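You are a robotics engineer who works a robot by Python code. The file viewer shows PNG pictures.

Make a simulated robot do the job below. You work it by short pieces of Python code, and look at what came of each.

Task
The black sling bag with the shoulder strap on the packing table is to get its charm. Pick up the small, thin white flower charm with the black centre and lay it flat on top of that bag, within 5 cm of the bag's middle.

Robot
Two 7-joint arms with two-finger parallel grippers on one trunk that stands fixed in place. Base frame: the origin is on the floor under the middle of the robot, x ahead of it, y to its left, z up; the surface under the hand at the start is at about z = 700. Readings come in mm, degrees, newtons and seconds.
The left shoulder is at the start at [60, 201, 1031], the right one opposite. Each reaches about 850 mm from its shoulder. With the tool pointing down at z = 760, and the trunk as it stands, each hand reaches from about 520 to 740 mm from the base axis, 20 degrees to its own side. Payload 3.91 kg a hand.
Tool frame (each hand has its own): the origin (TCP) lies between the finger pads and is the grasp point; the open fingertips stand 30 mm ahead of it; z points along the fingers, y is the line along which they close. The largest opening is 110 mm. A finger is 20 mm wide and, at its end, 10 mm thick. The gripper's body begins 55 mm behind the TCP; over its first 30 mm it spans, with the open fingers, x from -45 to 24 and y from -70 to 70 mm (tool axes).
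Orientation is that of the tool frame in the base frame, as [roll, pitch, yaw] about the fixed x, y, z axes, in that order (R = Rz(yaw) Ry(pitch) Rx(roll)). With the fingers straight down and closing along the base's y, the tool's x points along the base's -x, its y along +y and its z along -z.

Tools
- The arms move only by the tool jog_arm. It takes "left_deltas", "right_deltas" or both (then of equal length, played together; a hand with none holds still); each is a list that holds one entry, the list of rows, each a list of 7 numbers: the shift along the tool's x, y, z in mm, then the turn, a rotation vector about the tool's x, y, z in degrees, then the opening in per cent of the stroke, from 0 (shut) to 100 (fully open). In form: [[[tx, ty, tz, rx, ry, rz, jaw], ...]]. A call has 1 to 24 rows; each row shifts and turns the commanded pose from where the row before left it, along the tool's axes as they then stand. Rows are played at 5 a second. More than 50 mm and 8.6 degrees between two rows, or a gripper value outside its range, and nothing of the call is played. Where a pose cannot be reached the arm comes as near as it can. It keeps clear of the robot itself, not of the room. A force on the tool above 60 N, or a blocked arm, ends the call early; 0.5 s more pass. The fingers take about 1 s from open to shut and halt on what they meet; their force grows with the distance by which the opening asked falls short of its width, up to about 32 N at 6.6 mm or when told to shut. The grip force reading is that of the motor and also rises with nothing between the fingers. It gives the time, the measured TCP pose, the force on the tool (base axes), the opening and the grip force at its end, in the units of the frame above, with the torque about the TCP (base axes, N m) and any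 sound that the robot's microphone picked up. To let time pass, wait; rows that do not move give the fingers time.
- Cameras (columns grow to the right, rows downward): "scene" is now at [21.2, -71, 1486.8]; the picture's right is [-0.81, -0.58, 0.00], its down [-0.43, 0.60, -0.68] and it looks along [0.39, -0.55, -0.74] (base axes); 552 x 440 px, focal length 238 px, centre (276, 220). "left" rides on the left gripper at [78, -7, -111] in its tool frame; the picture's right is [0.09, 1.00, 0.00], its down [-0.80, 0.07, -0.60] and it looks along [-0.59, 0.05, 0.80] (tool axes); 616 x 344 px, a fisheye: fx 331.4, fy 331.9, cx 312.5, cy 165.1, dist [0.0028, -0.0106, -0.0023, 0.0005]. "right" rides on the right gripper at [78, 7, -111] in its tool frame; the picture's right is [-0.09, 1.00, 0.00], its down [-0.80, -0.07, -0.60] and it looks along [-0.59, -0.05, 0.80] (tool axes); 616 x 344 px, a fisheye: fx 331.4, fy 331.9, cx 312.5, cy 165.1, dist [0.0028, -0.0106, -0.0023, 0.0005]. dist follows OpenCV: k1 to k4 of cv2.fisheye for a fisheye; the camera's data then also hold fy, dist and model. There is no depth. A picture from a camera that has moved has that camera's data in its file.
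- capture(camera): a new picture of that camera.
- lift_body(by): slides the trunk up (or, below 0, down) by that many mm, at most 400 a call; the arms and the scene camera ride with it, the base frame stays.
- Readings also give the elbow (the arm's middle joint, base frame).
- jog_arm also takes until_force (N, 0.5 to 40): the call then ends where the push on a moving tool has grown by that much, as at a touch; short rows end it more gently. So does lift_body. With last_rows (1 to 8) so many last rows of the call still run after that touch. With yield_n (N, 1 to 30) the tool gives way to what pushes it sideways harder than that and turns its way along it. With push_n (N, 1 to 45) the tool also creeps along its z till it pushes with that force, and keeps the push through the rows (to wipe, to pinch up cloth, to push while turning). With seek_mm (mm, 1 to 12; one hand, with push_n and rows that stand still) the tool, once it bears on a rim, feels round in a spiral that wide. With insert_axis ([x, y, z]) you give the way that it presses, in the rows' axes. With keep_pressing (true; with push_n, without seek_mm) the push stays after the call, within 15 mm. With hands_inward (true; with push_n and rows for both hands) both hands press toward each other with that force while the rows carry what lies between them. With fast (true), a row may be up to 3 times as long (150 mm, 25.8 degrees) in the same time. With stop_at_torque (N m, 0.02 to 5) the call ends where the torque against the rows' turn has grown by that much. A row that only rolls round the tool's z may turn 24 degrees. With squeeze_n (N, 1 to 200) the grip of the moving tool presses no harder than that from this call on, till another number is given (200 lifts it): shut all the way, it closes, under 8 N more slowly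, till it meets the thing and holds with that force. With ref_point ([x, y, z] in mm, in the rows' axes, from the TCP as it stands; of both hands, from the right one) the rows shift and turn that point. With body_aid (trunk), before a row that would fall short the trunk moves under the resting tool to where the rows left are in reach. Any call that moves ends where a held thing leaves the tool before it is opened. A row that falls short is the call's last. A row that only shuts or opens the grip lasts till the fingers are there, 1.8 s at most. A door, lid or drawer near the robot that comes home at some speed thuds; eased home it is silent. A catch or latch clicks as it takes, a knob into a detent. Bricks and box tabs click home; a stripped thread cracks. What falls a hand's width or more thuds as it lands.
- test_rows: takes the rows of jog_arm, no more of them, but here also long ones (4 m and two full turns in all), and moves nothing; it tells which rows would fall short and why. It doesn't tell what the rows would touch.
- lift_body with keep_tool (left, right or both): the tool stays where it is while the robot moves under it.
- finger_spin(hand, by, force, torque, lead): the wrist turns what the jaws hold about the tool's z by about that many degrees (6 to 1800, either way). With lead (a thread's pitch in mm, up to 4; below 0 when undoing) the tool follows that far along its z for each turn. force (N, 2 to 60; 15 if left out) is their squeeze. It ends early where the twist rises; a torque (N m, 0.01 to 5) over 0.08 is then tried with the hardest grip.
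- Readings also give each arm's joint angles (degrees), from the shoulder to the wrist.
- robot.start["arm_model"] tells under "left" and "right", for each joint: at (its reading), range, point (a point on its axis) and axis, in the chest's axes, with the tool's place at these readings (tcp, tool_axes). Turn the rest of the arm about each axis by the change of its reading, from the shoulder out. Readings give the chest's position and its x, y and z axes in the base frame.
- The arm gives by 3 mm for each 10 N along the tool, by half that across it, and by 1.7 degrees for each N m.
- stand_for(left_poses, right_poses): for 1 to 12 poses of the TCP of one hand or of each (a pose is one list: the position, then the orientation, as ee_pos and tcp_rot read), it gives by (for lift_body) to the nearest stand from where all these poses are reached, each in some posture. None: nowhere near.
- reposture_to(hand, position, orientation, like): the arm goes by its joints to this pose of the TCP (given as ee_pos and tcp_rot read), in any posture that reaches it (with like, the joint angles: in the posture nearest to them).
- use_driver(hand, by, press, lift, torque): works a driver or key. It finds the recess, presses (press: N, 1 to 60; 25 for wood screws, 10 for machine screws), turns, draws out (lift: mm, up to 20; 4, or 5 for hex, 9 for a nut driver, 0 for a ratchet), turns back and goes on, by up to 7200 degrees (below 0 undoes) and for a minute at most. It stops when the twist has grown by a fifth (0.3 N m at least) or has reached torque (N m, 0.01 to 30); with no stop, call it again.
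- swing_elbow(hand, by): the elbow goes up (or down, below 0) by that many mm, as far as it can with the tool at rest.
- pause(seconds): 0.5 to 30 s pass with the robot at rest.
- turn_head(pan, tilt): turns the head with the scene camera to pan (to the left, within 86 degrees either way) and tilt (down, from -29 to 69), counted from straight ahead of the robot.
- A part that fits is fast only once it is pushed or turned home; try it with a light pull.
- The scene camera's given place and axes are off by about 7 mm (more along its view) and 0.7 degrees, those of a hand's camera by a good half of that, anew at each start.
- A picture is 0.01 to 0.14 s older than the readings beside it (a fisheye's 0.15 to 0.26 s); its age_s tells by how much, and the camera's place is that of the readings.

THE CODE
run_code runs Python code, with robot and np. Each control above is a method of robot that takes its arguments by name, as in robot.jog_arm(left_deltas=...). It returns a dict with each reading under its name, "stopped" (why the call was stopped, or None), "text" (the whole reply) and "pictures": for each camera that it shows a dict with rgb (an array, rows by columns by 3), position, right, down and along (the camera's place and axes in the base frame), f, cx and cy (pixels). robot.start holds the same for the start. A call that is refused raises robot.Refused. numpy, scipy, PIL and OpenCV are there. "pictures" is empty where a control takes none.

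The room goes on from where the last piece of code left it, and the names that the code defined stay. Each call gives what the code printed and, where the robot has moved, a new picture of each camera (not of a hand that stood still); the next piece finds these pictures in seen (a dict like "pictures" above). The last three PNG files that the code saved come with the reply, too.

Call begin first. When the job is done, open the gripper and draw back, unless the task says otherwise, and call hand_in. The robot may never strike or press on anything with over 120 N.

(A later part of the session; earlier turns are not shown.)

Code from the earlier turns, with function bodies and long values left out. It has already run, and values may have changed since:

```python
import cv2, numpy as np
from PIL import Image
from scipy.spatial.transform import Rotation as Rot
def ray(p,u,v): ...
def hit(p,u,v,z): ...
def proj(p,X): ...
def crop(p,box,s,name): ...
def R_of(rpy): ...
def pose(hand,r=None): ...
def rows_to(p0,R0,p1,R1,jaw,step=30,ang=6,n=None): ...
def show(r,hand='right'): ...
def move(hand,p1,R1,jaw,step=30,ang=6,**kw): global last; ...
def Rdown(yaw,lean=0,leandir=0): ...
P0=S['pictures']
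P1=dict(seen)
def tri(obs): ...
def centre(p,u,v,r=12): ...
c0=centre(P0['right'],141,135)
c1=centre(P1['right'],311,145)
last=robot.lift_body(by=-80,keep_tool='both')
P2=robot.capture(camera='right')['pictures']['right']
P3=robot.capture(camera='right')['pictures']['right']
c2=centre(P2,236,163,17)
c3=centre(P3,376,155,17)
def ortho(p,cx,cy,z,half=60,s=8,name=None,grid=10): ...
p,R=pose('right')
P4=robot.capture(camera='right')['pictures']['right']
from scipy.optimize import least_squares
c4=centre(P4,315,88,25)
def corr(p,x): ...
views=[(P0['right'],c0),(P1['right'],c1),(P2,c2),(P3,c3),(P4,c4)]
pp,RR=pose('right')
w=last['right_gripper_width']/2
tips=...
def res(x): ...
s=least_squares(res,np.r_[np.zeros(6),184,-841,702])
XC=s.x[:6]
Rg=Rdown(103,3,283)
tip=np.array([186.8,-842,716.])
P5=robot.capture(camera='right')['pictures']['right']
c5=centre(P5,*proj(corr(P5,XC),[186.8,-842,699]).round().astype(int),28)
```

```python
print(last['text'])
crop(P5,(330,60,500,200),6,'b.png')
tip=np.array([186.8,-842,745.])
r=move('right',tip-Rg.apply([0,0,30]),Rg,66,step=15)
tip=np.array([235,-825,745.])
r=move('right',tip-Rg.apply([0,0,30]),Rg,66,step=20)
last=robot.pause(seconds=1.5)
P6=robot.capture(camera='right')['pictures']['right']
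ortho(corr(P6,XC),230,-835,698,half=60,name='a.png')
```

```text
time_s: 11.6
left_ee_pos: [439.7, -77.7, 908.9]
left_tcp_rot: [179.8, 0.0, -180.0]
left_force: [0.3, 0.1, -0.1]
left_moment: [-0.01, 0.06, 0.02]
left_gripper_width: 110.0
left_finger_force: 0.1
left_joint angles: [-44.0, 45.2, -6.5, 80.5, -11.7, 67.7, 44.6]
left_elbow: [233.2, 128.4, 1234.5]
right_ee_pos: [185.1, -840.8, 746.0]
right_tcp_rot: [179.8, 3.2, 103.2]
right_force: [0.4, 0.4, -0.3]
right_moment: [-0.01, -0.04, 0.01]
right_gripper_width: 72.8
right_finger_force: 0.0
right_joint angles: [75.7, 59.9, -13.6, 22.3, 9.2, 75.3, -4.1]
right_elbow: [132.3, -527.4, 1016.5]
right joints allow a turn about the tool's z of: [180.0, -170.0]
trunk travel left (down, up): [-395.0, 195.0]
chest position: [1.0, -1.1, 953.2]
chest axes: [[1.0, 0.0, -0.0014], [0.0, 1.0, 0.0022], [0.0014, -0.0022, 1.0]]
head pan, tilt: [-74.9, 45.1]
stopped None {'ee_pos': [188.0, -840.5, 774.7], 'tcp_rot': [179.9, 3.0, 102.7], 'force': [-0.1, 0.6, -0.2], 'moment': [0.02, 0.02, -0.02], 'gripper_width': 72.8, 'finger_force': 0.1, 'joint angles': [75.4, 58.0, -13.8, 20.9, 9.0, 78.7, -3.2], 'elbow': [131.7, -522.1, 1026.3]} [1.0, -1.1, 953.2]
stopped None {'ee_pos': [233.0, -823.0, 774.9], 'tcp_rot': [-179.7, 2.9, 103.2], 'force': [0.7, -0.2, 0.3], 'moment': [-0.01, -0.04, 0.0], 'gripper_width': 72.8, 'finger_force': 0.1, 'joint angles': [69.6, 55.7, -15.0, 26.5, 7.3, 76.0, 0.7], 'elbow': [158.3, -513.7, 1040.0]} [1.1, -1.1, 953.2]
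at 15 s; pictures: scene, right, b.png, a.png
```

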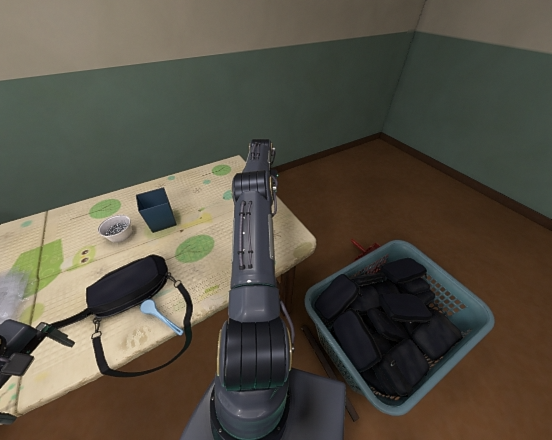

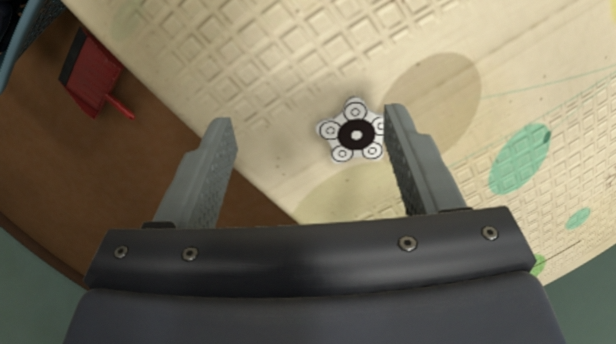

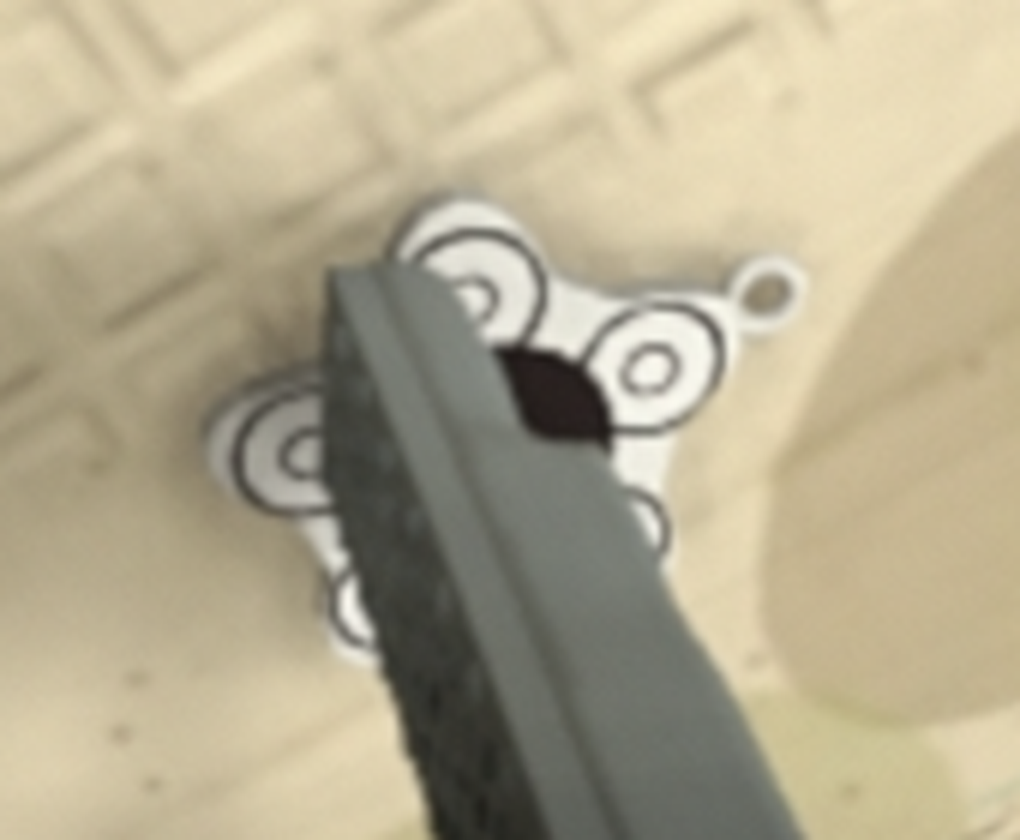

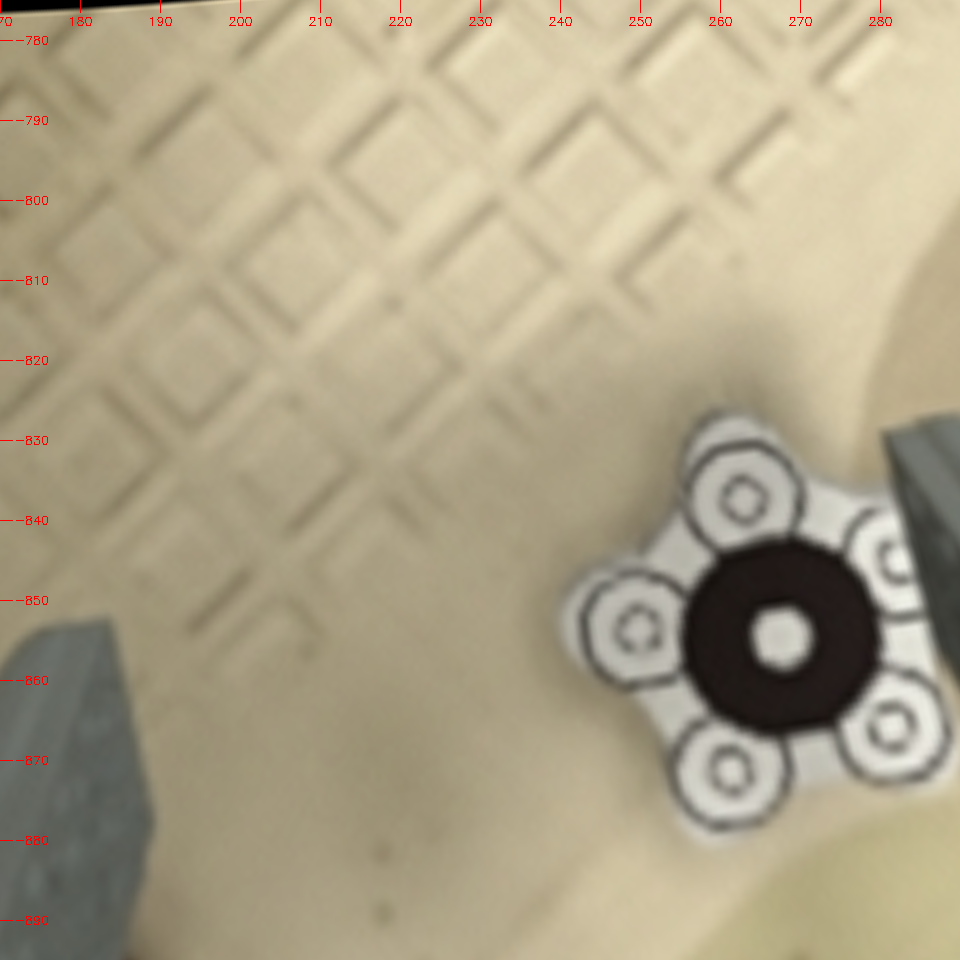

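```python
c6=centre(P6,356,135,24);print(c6,hit(corr(P6,XC),*c6,698))
last=robot.pause(seconds=3)
P7=robot.capture(camera='right')['pictures']['right']
c7=centre(P7,356,135,24);print(c7,hit(corr(P7,XC),*c7,698))
p0,R0=pose('right')
for lean in (0,4,6,8,10,12):
    R=Rdown(107,lean,287)
    tip=np.array([267.6,-854.6,701.]); tcp=tip-R.apply([0,0,30])
    rows=rows_to(p0,R0,tcp,R,70)
    print(lean,tcp.round(1),robot.test_rows(right_deltas=[rows])['text'])
```

```text
(np.float64(355.7710970464135), np.float64(133.94409282700423)) [ 267.2867609  -854.11598713  698.        ]
(np.float64(355.74423480083857), np.float64(133.91090146750525)) [ 267.26307782 -854.06848501  698.        ]
0 [ 267.6 -854.6  731. ] right hand would fall short: row 2, 3 (row 2: joint 4 at its end (1 is at the shoulder); short by 21.0 mm and 2.0 degrees; no clear posture reaches the last pose from here; it does with the tool turned by [-29.0, -9.0, 0.0] degrees about the base axes; with body_aid the robot looks for a place from which the rows are in reach)
4 [ 267.  -852.6  730.9] right hand would fall short: row 2, 3 (row 2: joint 4 at its end (1 is at the shoulder); short by 9.0 mm and 0.0 degrees; no clear posture reaches the last pose from here; it does with the tool turned by [-14.0, -26.0, 1.0] degrees about the base axes; with body_aid the robot looks for a place from which the rows are in reach)
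6 [ 266.7 -851.6  730.8] right hand would fall short: row 3 (row 3: joint 4 at its end (1 is at the shoulder); short by 20.0 mm and 1.0 degrees; no clear posture reaches the last pose from here; it does with the tool turned by [-14.0, -26.0, 2.0] degrees about the base axes; with body_aid the robot looks for a place from which the rows are in reach)
8 [ 266.4 -850.6  730.7] every row is in reach
10 [ 266.1 -849.6  730.5] every row is in reach
12 [ 265.8 -848.6  730.3] every row is in reach
at 18 s; pictures: scene
```

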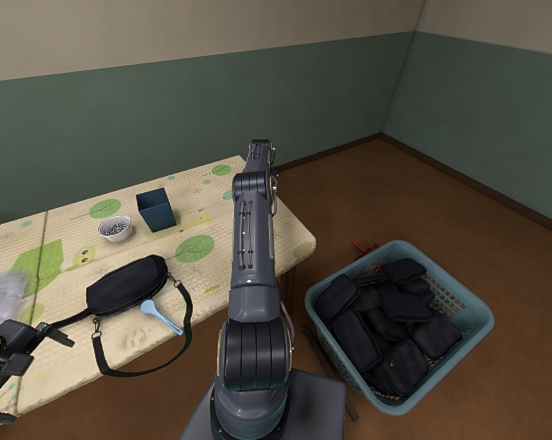

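```python
Rg=Rdown(88,12.5,268)
tip=np.array([267.3,-856,722.])
r=move('right',tip-Rg.apply([0,0,30]),Rg,68,step=12,ang=4)
P8=robot.capture(camera='right')['pictures']['right']
uv=proj(corr(P8,XC),[267.3,-854,698]);print(uv)
crop(P8,(200,30,430,190),5,'a.png')
p,R=pose('right');print('tip',p+R.apply([0,0,30]))
c8=centre(P8,*uv.round().astype(int),28);print(c8,[hit(corr(P8,XC),*c8,z) for z in (695,698,703)])
```

```text
stopped None {'ee_pos': [267.7, -848.6, 753.6], 'tcp_rot': [180.0, 12.2, 88.1], 'force': [0.4, 1.2, 0.5], 'moment': [0.02, 0.0, -0.02], 'gripper_width': 74.9, 'finger_force': 0.1, 'joint angles': [65.9, 60.2, -18.9, 23.4, 6.6, 66.5, 20.0], 'elbow': [182.2, -510.8, 1016.1]} [1.2, -1.1, 953.2]
[309.32378113  97.38124114]
tip [ 267.48980466 -854.9362584   724.27752317]
(np.float64(306.6829733163914), np.float64(98.57687420584497)) [array([ 265.53132025, -856.9048025 ,  695.        ]), array([ 265.79717503, -854.61216307,  698.        ]), array([ 266.24026632, -850.79109735,  703.        ])]
at 20 s; pictures: scene, right, a.png
```

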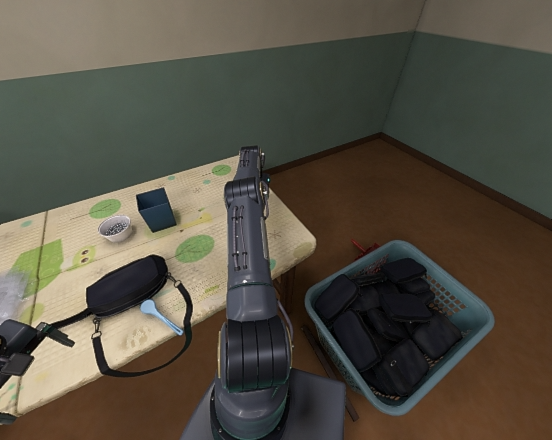

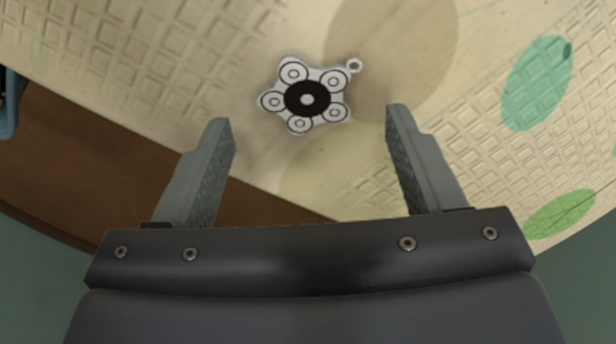

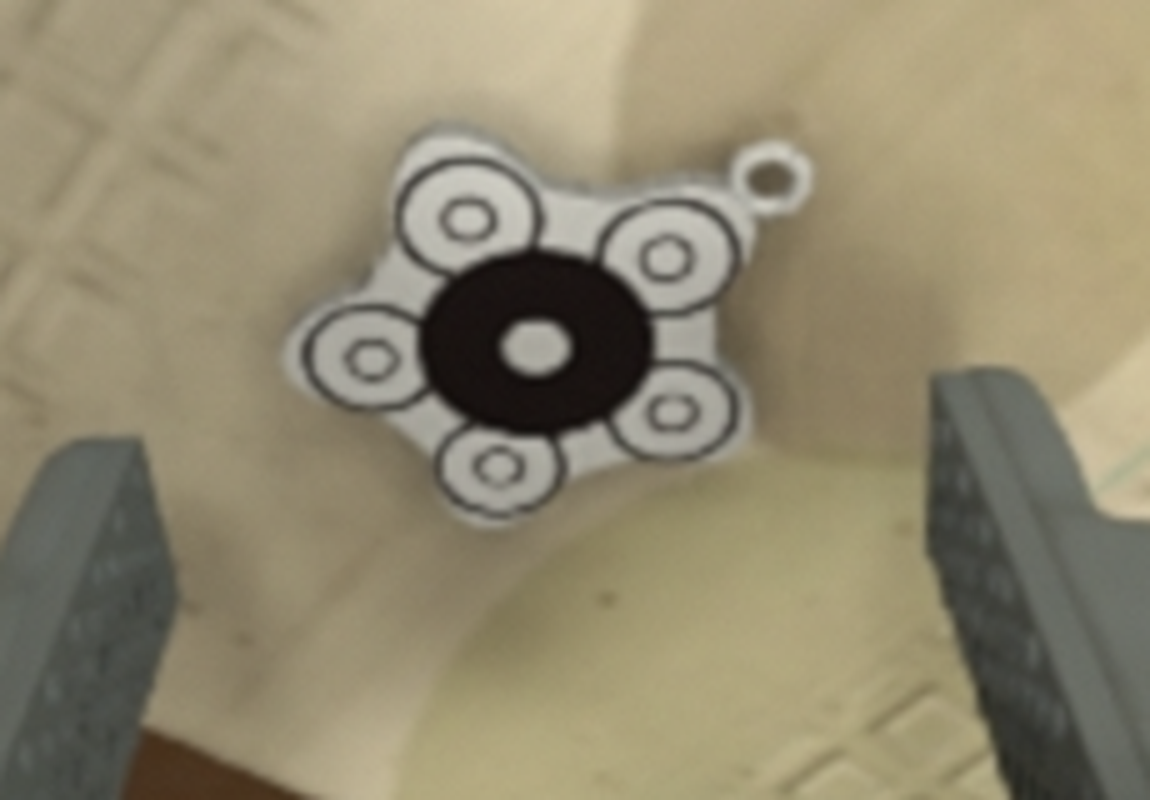

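```python
tip=np.array([266.3,-856,693.])
r=move('right',tip-Rg.apply([0,0,30]),Rg,68,step=2,until_force=2.5)
print(r['text'])
p,R=pose('right');print('tip',p+R.apply([0,0,30]),p+R.apply([10,0,30]))
P9=robot.capture(camera='right')['pictures']['right']
crop(P9,(200,50,430,210),5,'a.png')
```

```text
stopped stopped in row 13 (right hand): the force on the tool changed by as much as was asked; the commanded pose now lies on the row's line, as far along as the tool got {'ee_pos': [267.1, -850.4, 731.5], 'tcp_rot': [179.9, 12.8, 87.7], 'force': [0.4, 0.0, 0.1], 'moment': [-0.02, 0.01, 0.0], 'gripper_width': 75.0, 'finger_force': 0.0, 'joint angles': [66.2, 62.1, -18.9, 23.3, 6.6, 64.3, 20.6], 'elbow': [178.7, -510.0, 1009.8]} [1.2, -1.0, 953.1]
time_s: 22.6
left_ee_pos: [439.8, -77.8, 908.8]
left_tcp_rot: [179.8, 0.0, -180.0]
left_force: [0.8, 0.3, 0.5]
left_moment: [0.03, -0.02, -0.01]
left_gripper_width: 110.0
left_finger_force: 0.1
left_joint angles: [-44.1, 45.2, -6.5, 80.5, -11.7, 67.7, 44.7]
left_elbow: [233.2, 128.4, 1234.5]
right_ee_pos: [267.1, -850.4, 731.5]
right_tcp_rot: [179.9, 12.8, 87.7]
right_force: [0.4, 0.0, 0.1]
right_moment: [-0.02, 0.01, 0.0]
right_gripper_width: 75.0
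right_finger_force: 0.0
right_joint angles: [66.2, 62.1, -18.9, 23.3, 6.6, 64.3, 20.6]
right_elbow: [178.7, -510.0, 1009.8]
right joints allow a turn about the tool's z of: [150.0, -200.0]
trunk travel left (down, up): [-397.0, 193.0]
chest position: [1.2, -1.0, 953.1]
chest axes: [[1.0, 0.0, -0.0016], [0.0, 1.0, 0.0021], [0.0016, -0.0021, 1.0]]
head pan, tilt: [-74.9, 45.1]
stopped in row 13 (right hand): the force on the tool changed by as much as was asked; the commanded pose now lies on the row's line, as far along as the tool got
tip [ 266.88558393 -857.04319169  702.24556393] [ 267.27692884 -847.299554    700.03007895]
at 23 s; pictures: scene, right, a.png
```

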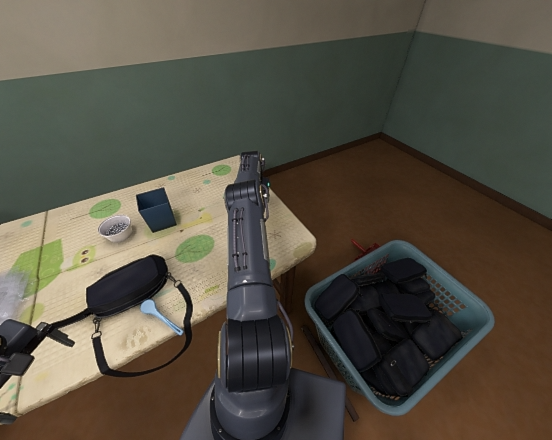

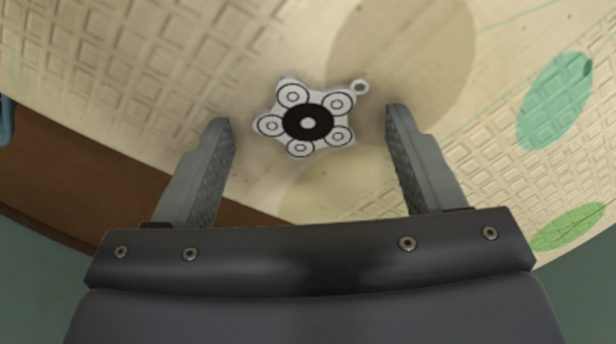

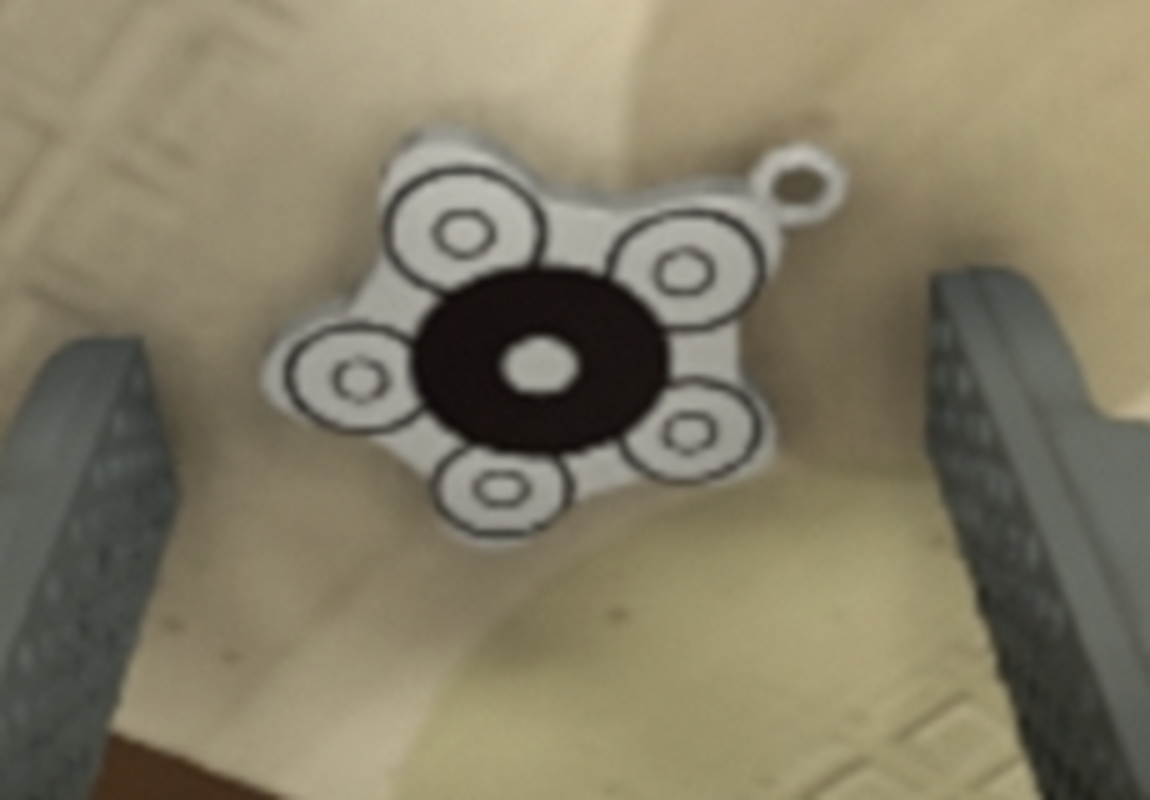

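```python
last=robot.jog_arm(right_deltas=[[[0,0,0,0,0,0,60],[0,0,0,0,0,0,54],[0,0,0,0,0,0,48],[0,0,0,0,0,0,42],[0,0,0,0,0,0,36],[0,0,0,0,0,0,30],[0,0,0,0,0,0,30],[0,0,0,0,0,0,30]]],squeeze_n=10)
show(last)
P10=robot.capture(camera='right')['pictures']['right']
crop(P10,(200,50,430,210),5,'a.png')
```

```text
stopped None {'ee_pos': [267.6, -850.6, 731.5], 'tcp_rot': [-179.8, 12.3, 87.8], 'force': [-0.5, -0.2, 1.1], 'mean force': [0.21, 0.33, 1.13], 'moment': [0.0, 0.0, -0.02], 'gripper_width': 49.8, 'finger_force': 8.9, 'joint angles': [66.4, 62.8, -18.9, 21.8, 6.5, 65.5, 20.6], 'elbow': [181.0, -513.9, 1008.5]} [1.1, -1.0, 953.2]
at 26 s; pictures: scene, right, a.png
```

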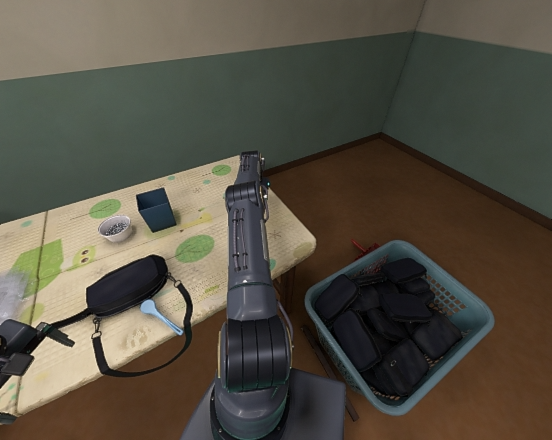

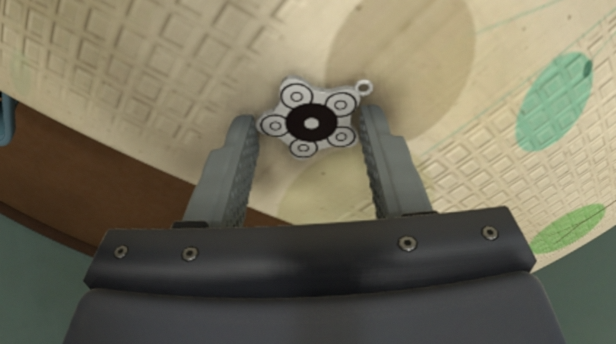

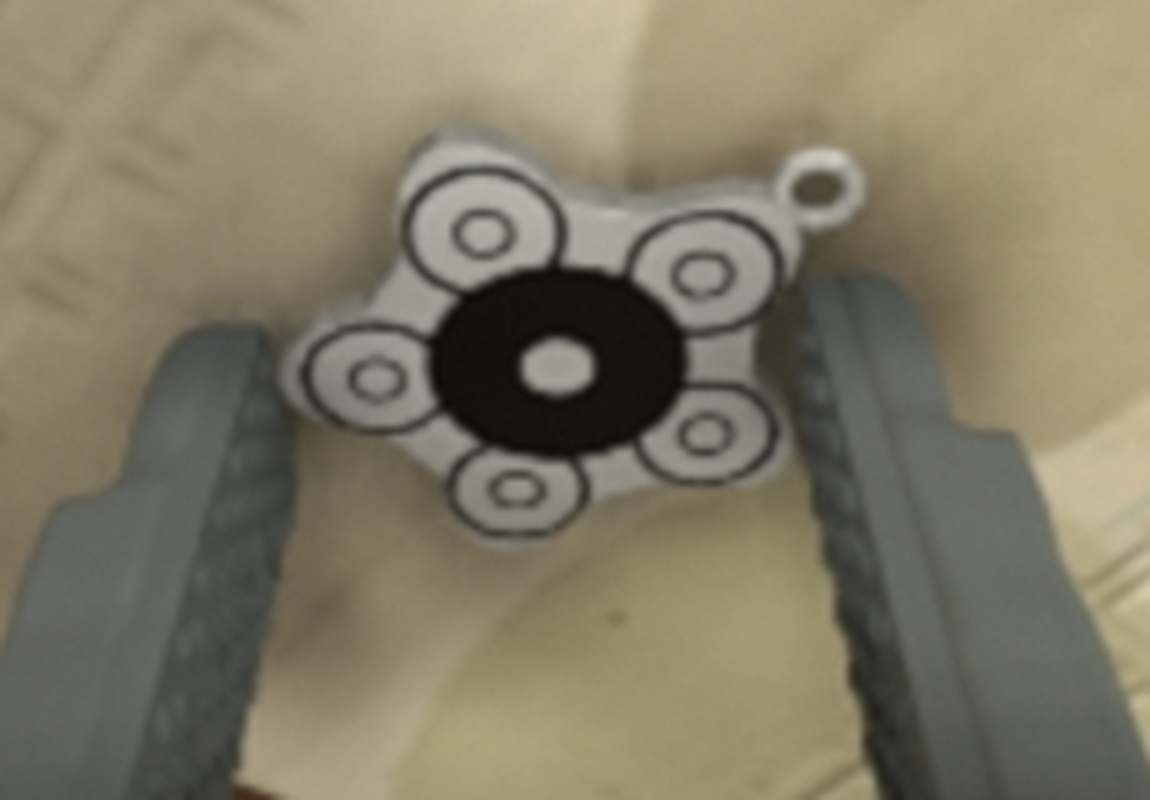

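```python
p,R=pose('right')
r=move('right',p+[0,4,6],R,30,step=2)
Pa=robot.capture(camera='right')['pictures']['right']
p,R=pose('right')
r=move('right',p+[5,70,0],R,30,step=8)
Pb=robot.capture(camera='right')['pictures']['right']
crop(Pa,(200,50,430,210),4,'a.png');crop(Pb,(200,50,430,210),4,'b.png')
print(centre(P10,311,123,28),centre(Pa,311,123,28),centre(Pb,311,123,28))
```

```text
stopped None {'ee_pos': [267.2, -846.2, 736.7], 'tcp_rot': [-179.8, 12.4, 87.8], 'force': [-0.6, 0.1, -0.2], 'moment': [-0.01, 0.0, -0.01], 'gripper_width': 49.8, 'finger_force': 8.9, 'joint angles': [65.6, 60.7, -19.0, 25.5, 6.4, 64.0, 20.5], 'elbow': [182.5, -508.8, 1016.6]} [1.2, -1.0, 953.2]
stopped None {'ee_pos': [273.4, -776.5, 736.6], 'tcp_rot': [-179.8, 12.4, 87.9], 'force': [-0.2, -0.5, 0.3], 'moment': [-0.02, 0.02, 0.0], 'gripper_width': 49.8, 'finger_force': 9.3, 'joint angles': [56.8, 46.8, -21.2, 57.3, 4.0, 47.5, 22.8], 'elbow': [194.1, -473.4, 1101.5]} [1.2, -0.9, 953.2]
(np.float64(310.4009409304757), np.float64(123.28855201254575)) (np.float64(310.3967842323651), np.float64(123.34751037344398)) (np.float64(310.3628364389234), np.float64(123.19824016563146))
at 29 s; pictures: scene, right, a.png, b.png
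```

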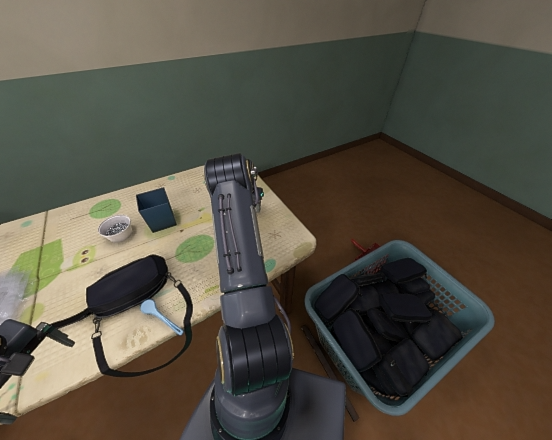

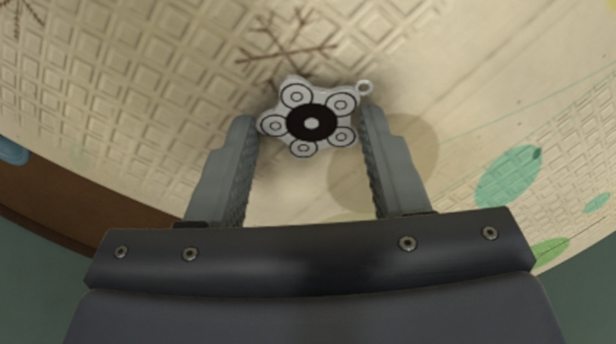

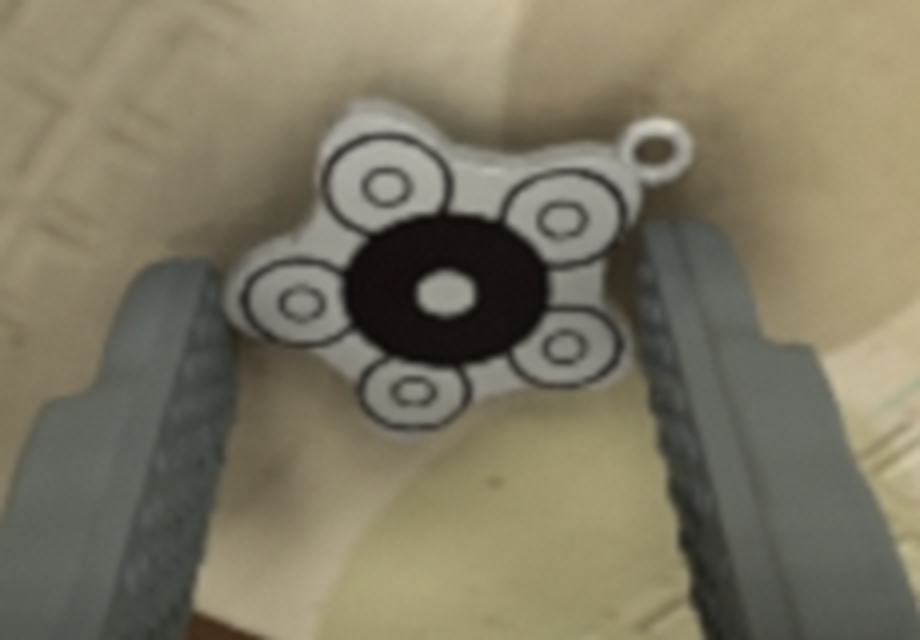

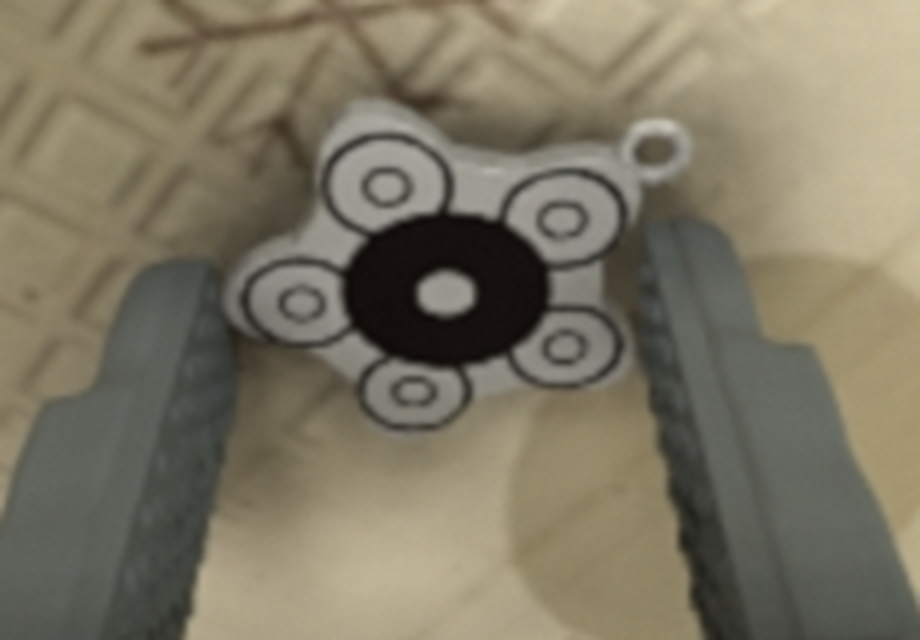

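```python
p,R=pose('right'); RG=R
r=move('right',p+[10,40,130],R,30,step=15)
last=robot.turn_head(pan=-35,tilt=52)
Ps=robot.capture(camera='scene')['pictures']['scene']
L0=robot.capture(camera='left')['pictures']['left']
crop(Ps,(150,120,420,330),4,'a.png')
im=np.clip((L0['rgb']/255.)**0.55*255,0,255).astype(np.uint8)
Image.fromarray(im).crop((0,0,300,260)).resize((1200,1040),Image.LANCZOS).save('b.png')
```

```text
stopped None {'ee_pos': [281.9, -734.2, 868.2], 'tcp_rot': [-179.9, 12.3, 87.8], 'force': [0.0, 0.1, -0.6], 'moment': [0.0, 0.02, 0.01], 'gripper_width': 49.8, 'finger_force': 8.9, 'joint angles': [47.2, 30.2, -25.1, 65.1, -1.0, 57.1, 26.7], 'elbow': [176.7, -419.2, 1184.2]} [1.1, -0.6, 953.2]
at 33 s; pictures: scene, right, a.png, b.png
```

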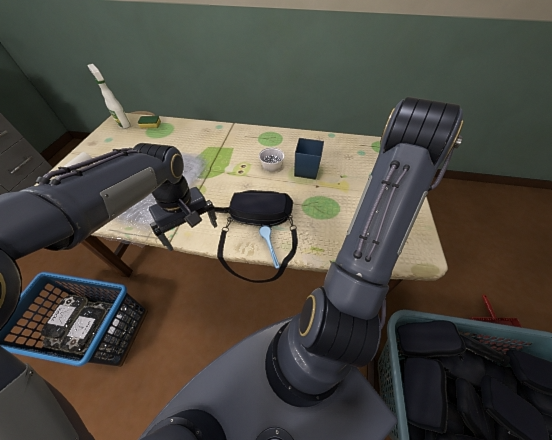

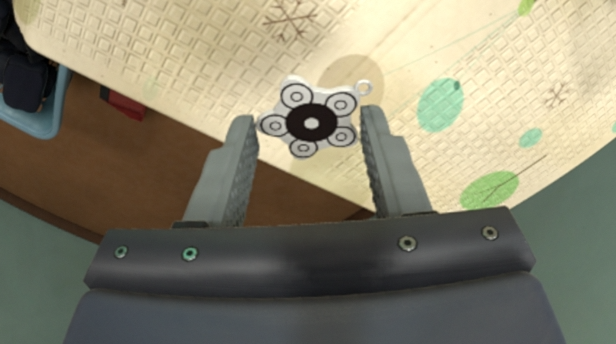

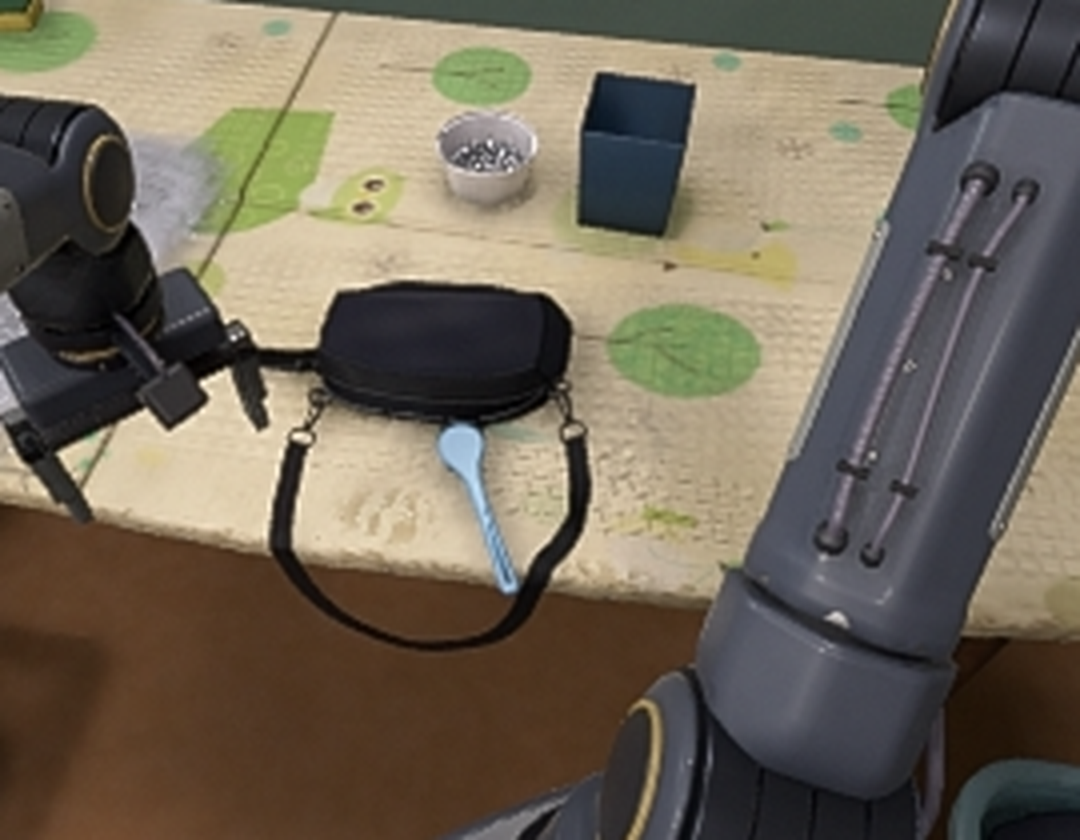

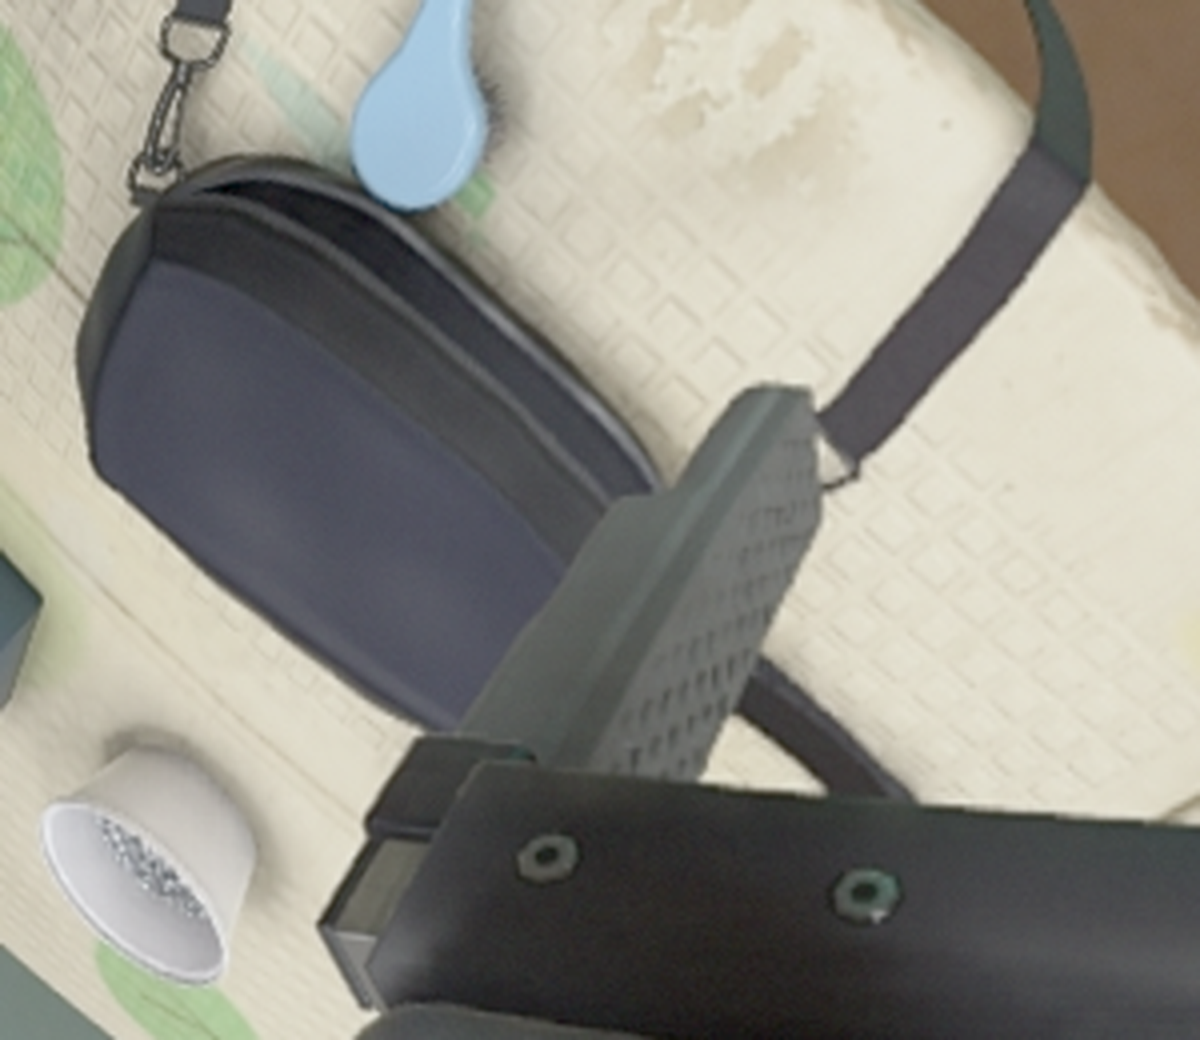

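```python
sc=lambda u,v:(150+u/4,120+v/4)
print('corner A',tri([(Ps,*sc(541,365)),(L0,153/4,258/4)]))
print('corner B',tri([(Ps,*sc(541,294)),(L0,95/4,460/4)]))
print('box base',hit(Ps,*sc(580,226),700),hit(Ps,*sc(665,236),700))
for z in (740,760): print('bag',hit(Ps,*sc(445,335),z))
pl,Rl=pose('left')
for tgt,R in (([520,20,900],Rdown(120,0)),([500,0,900],Rdown(110,20,-80))):
    print(robot.test_rows(left_deltas=[rows_to(pl,Rl,tgt,R,100)])['text'])
```

```text
corner A (array([ 461.22324381, -387.27809904,  744.76104513]), [8.44568427689816, 8.44568427689805])
corner B (array([ 526.91542962, -437.97570002,  748.50217014]), [9.876271572598796, 9.876271572598696])
box base [ 634.52684317 -569.6784377   700.        ] [ 568.92469305 -634.99142428  700.        ]
bag [ 554.41092303 -344.49656623  740.        ]
bag [ 538.80805613 -335.5628131   760.        ]
every row is in reach
every row is in reach
at 33 s; pictures: scene
```

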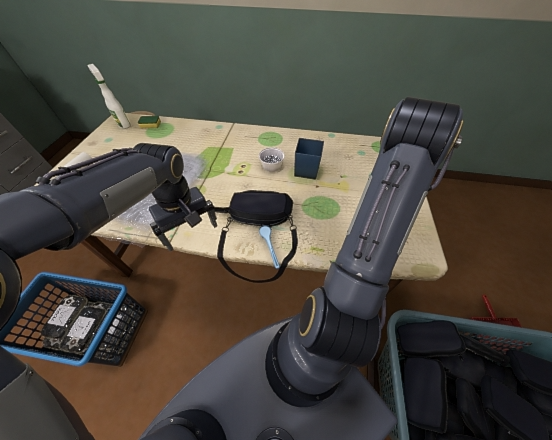

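```python
pl,Rl=pose('left')
RL=Rdown(100,28,-80)
print(robot.test_rows(left_deltas=[rows_to(pl,Rl,[520,-10,910],RL,100)])['text'])
r=move('left',[520,-10,910],RL,100)
L1=robot.capture(camera='left')['pictures']['left']
RB=Rot.from_euler('z',54,degrees=True)*RG
p,R=pose('right')
print(robot.test_rows(right_deltas=[rows_to(p,R,[440,-400,890],RB,30,20,4)])['text'])
r=move('right',[440,-400,890],RB,30,step=20,ang=4)
Q1=robot.capture(camera='right')['pictures']['right']
def bright(p,g=0.55):
    q=dict(p);q['rgb']=np.clip((p['rgb']/255.)**g*255,0,255).astype(np.uint8);return q
crop(bright(L1),(160,40,460,240),4,'a.png')
```

```text
every row is in reach
stopped None {'ee_pos': [518.0, -10.3, 911.8], 'tcp_rot': [-179.9, 28.3, 100.2], 'force': [0.2, 0.0, -0.1], 'moment': [0.01, 0.01, -0.01], 'gripper_width': 110.0, 'finger_force': 0.0, 'joint angles': [-4.2, 40.0, 23.4, 86.0, -12.1, 49.5, -51.8], 'elbow': [278.3, 277.3, 1201.2]} [1.4, -0.2, 953.2]
every row is in reach
stopped None {'ee_pos': [439.7, -399.9, 891.8], 'tcp_rot': [-179.8, 12.4, 142.2], 'force': [0.9, 0.6, 0.6], 'moment': [-0.01, -0.01, 0.02], 'gripper_width': 49.8, 'finger_force': 8.4, 'joint angles': [7.2, 14.2, -12.9, 102.5, -26.6, 47.5, 32.3], 'elbow': [139.6, -323.9, 1255.7]} [1.4, -1.0, 952.3]
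at 41 s; pictures: scene, right, left, a.png
```

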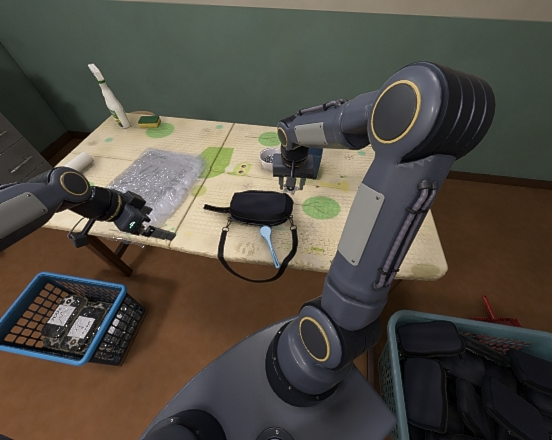

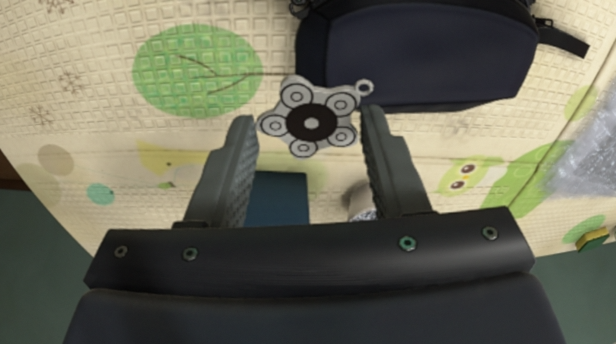

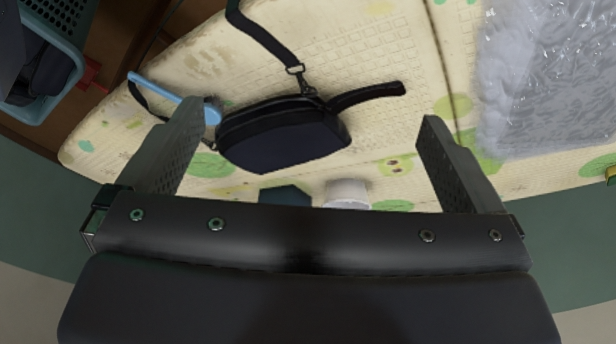

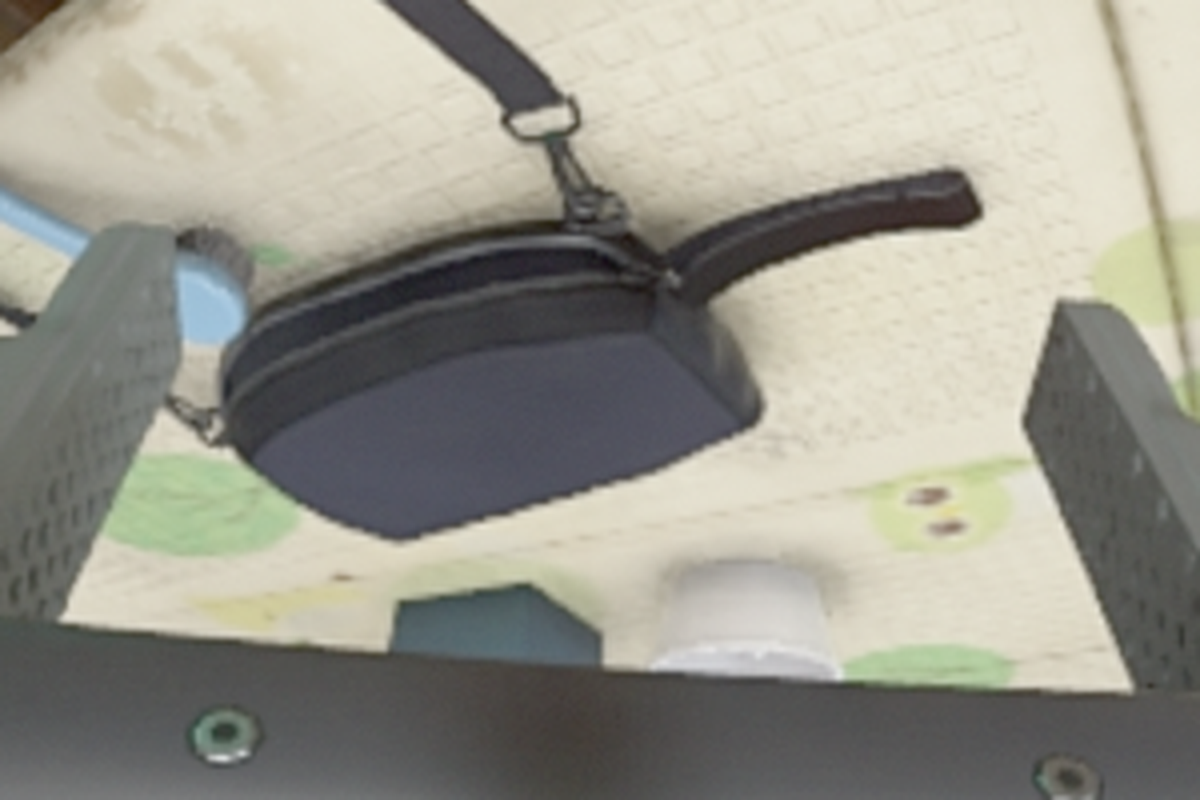

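```python
r=move('right',[460,-290,890],RB,30,step=20,ang=4)
Q2=robot.capture(camera='right')['pictures']['right']
crop(bright(Q1),(280,0,600,140),4,'a.png')
crop(bright(Q2),(150,0,470,200),4,'b.png')
```

```text
stopped None {'ee_pos': [459.7, -292.1, 890.1], 'tcp_rot': [-179.6, 12.2, 141.6], 'force': [0.6, 0.1, 0.0], 'moment': [0.0, 0.02, -0.02], 'gripper_width': 49.8, 'finger_force': 8.7, 'joint angles': [-6.6, 17.9, -10.2, 105.5, -32.2, 49.6, 53.6], 'elbow': [162.1, -299.9, 1258.2]} [1.5, -0.8, 952.3]
at 43 s; pictures: scene, right, a.png, b.png
```

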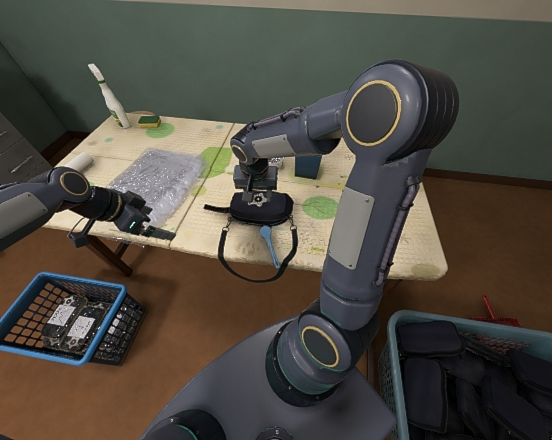

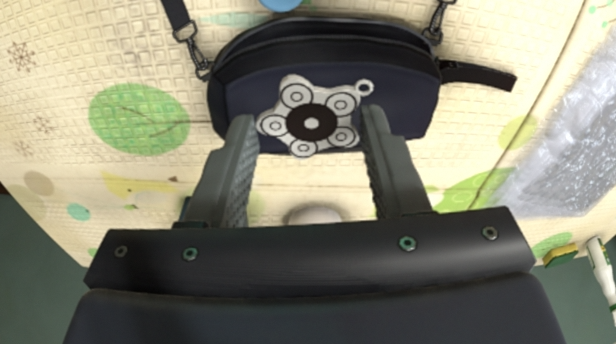

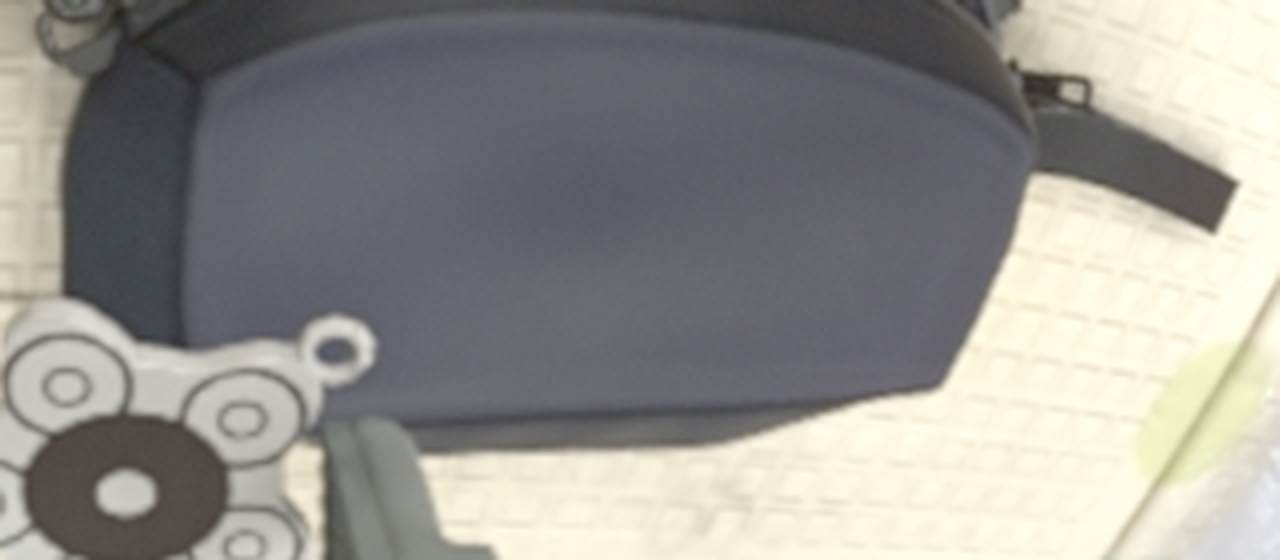

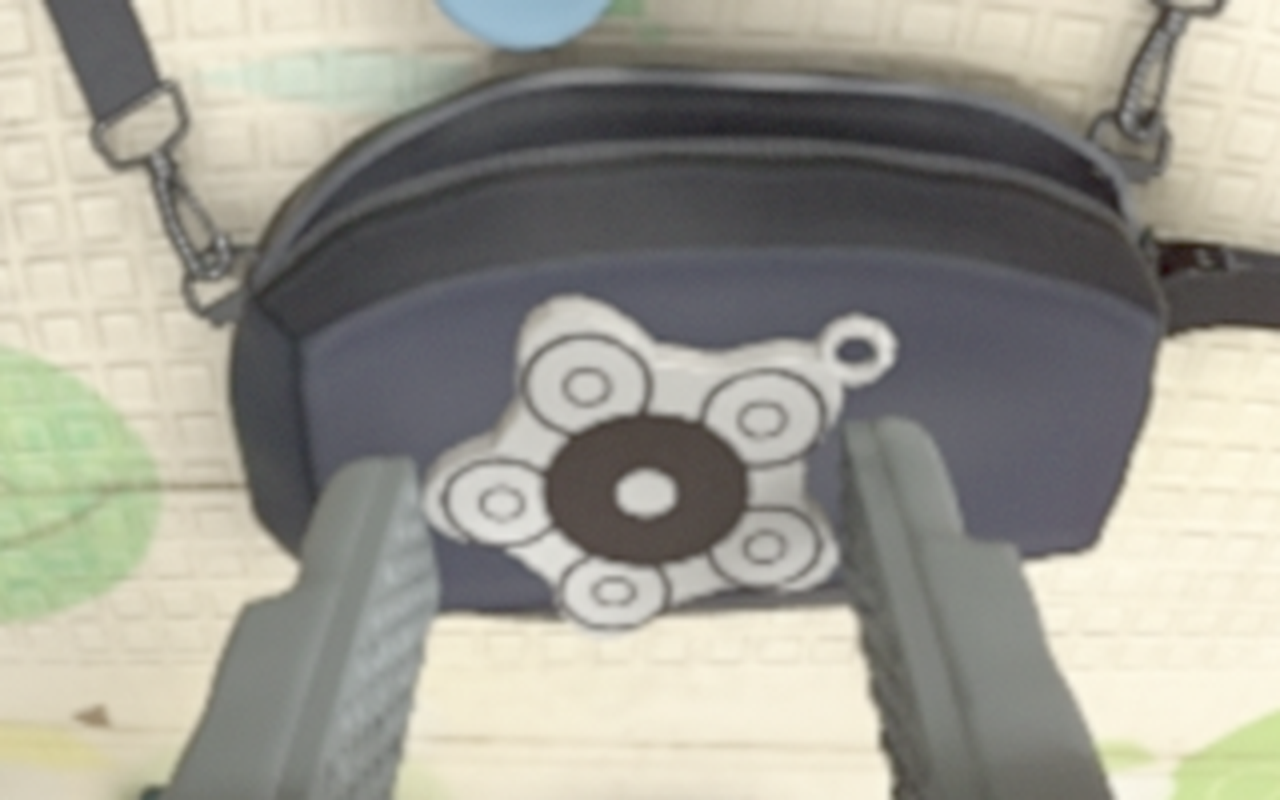

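```python
q1=lambda u,v:(corr(Q1,XC),280+u/4-.375,v/4-.375)
q2=lambda u,v:(corr(Q2,XC),150+u/4-.375,v/4-.375)
l1=lambda u,v:(L1,160+u/4-.375,40+v/4-.375)
l0=lambda u,v:(L0,u/4-.375,v/4-.375)
print('A',tri([q1(200,85),q2(302,343)]),tri([q1(200,85),q2(302,343),l1(250,462),l0(153,258)]))
print('C',tri([q1(1035,150),q2(1163,325)]),tri([q1(1035,150),q2(1163,325),l1(650,330)]))
print('D',tri([q1(942,385),q2(1098,547)]),tri([q1(942,385),q2(1098,547),l1(752,420)]))
print('B',tri([l1(398,540),l0(95,460)]))
ortho(bright(corr(Q1,XC)),535,-335,765,half=150,s=3,grid=20,name='a.png')
ortho(bright(corr(Q2,XC)),535,-335,765,half=150,s=3,grid=20,name='b.png')
```

```text
A (array([ 456.23171063, -391.56086868,  734.88050725]), [1.130435700308156, 1.1304357003082826]) (array([ 456.26178266, -390.57962908,  736.3323601 ]), [1.7234808949367608, 0.7104562158832416, 1.8597707465024973, 2.060763798504946])
C (array([ 585.73325367, -243.6576413 ,  735.95284252]), [2.0504088450646836, 2.050408845064625]) (array([ 584.545659  , -244.0757894 ,  738.26455351]), [2.714822210141856, 1.50073380185636, 1.317948327978592])
D (array([ 636.1138834 , -291.55122864,  738.51875498]), [2.0262998734359763, 2.0262998734359203]) (array([ 637.38965559, -291.66213219,  737.83856411]), [2.396978988359607, 1.6788602028503148, 0.7233443711423181])
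B (array([ 523.53015342, -442.55507918,  739.09828744]), [2.4268572155137607, 2.4268572155137806])
at 43 s; pictures: a.png, b.png
```

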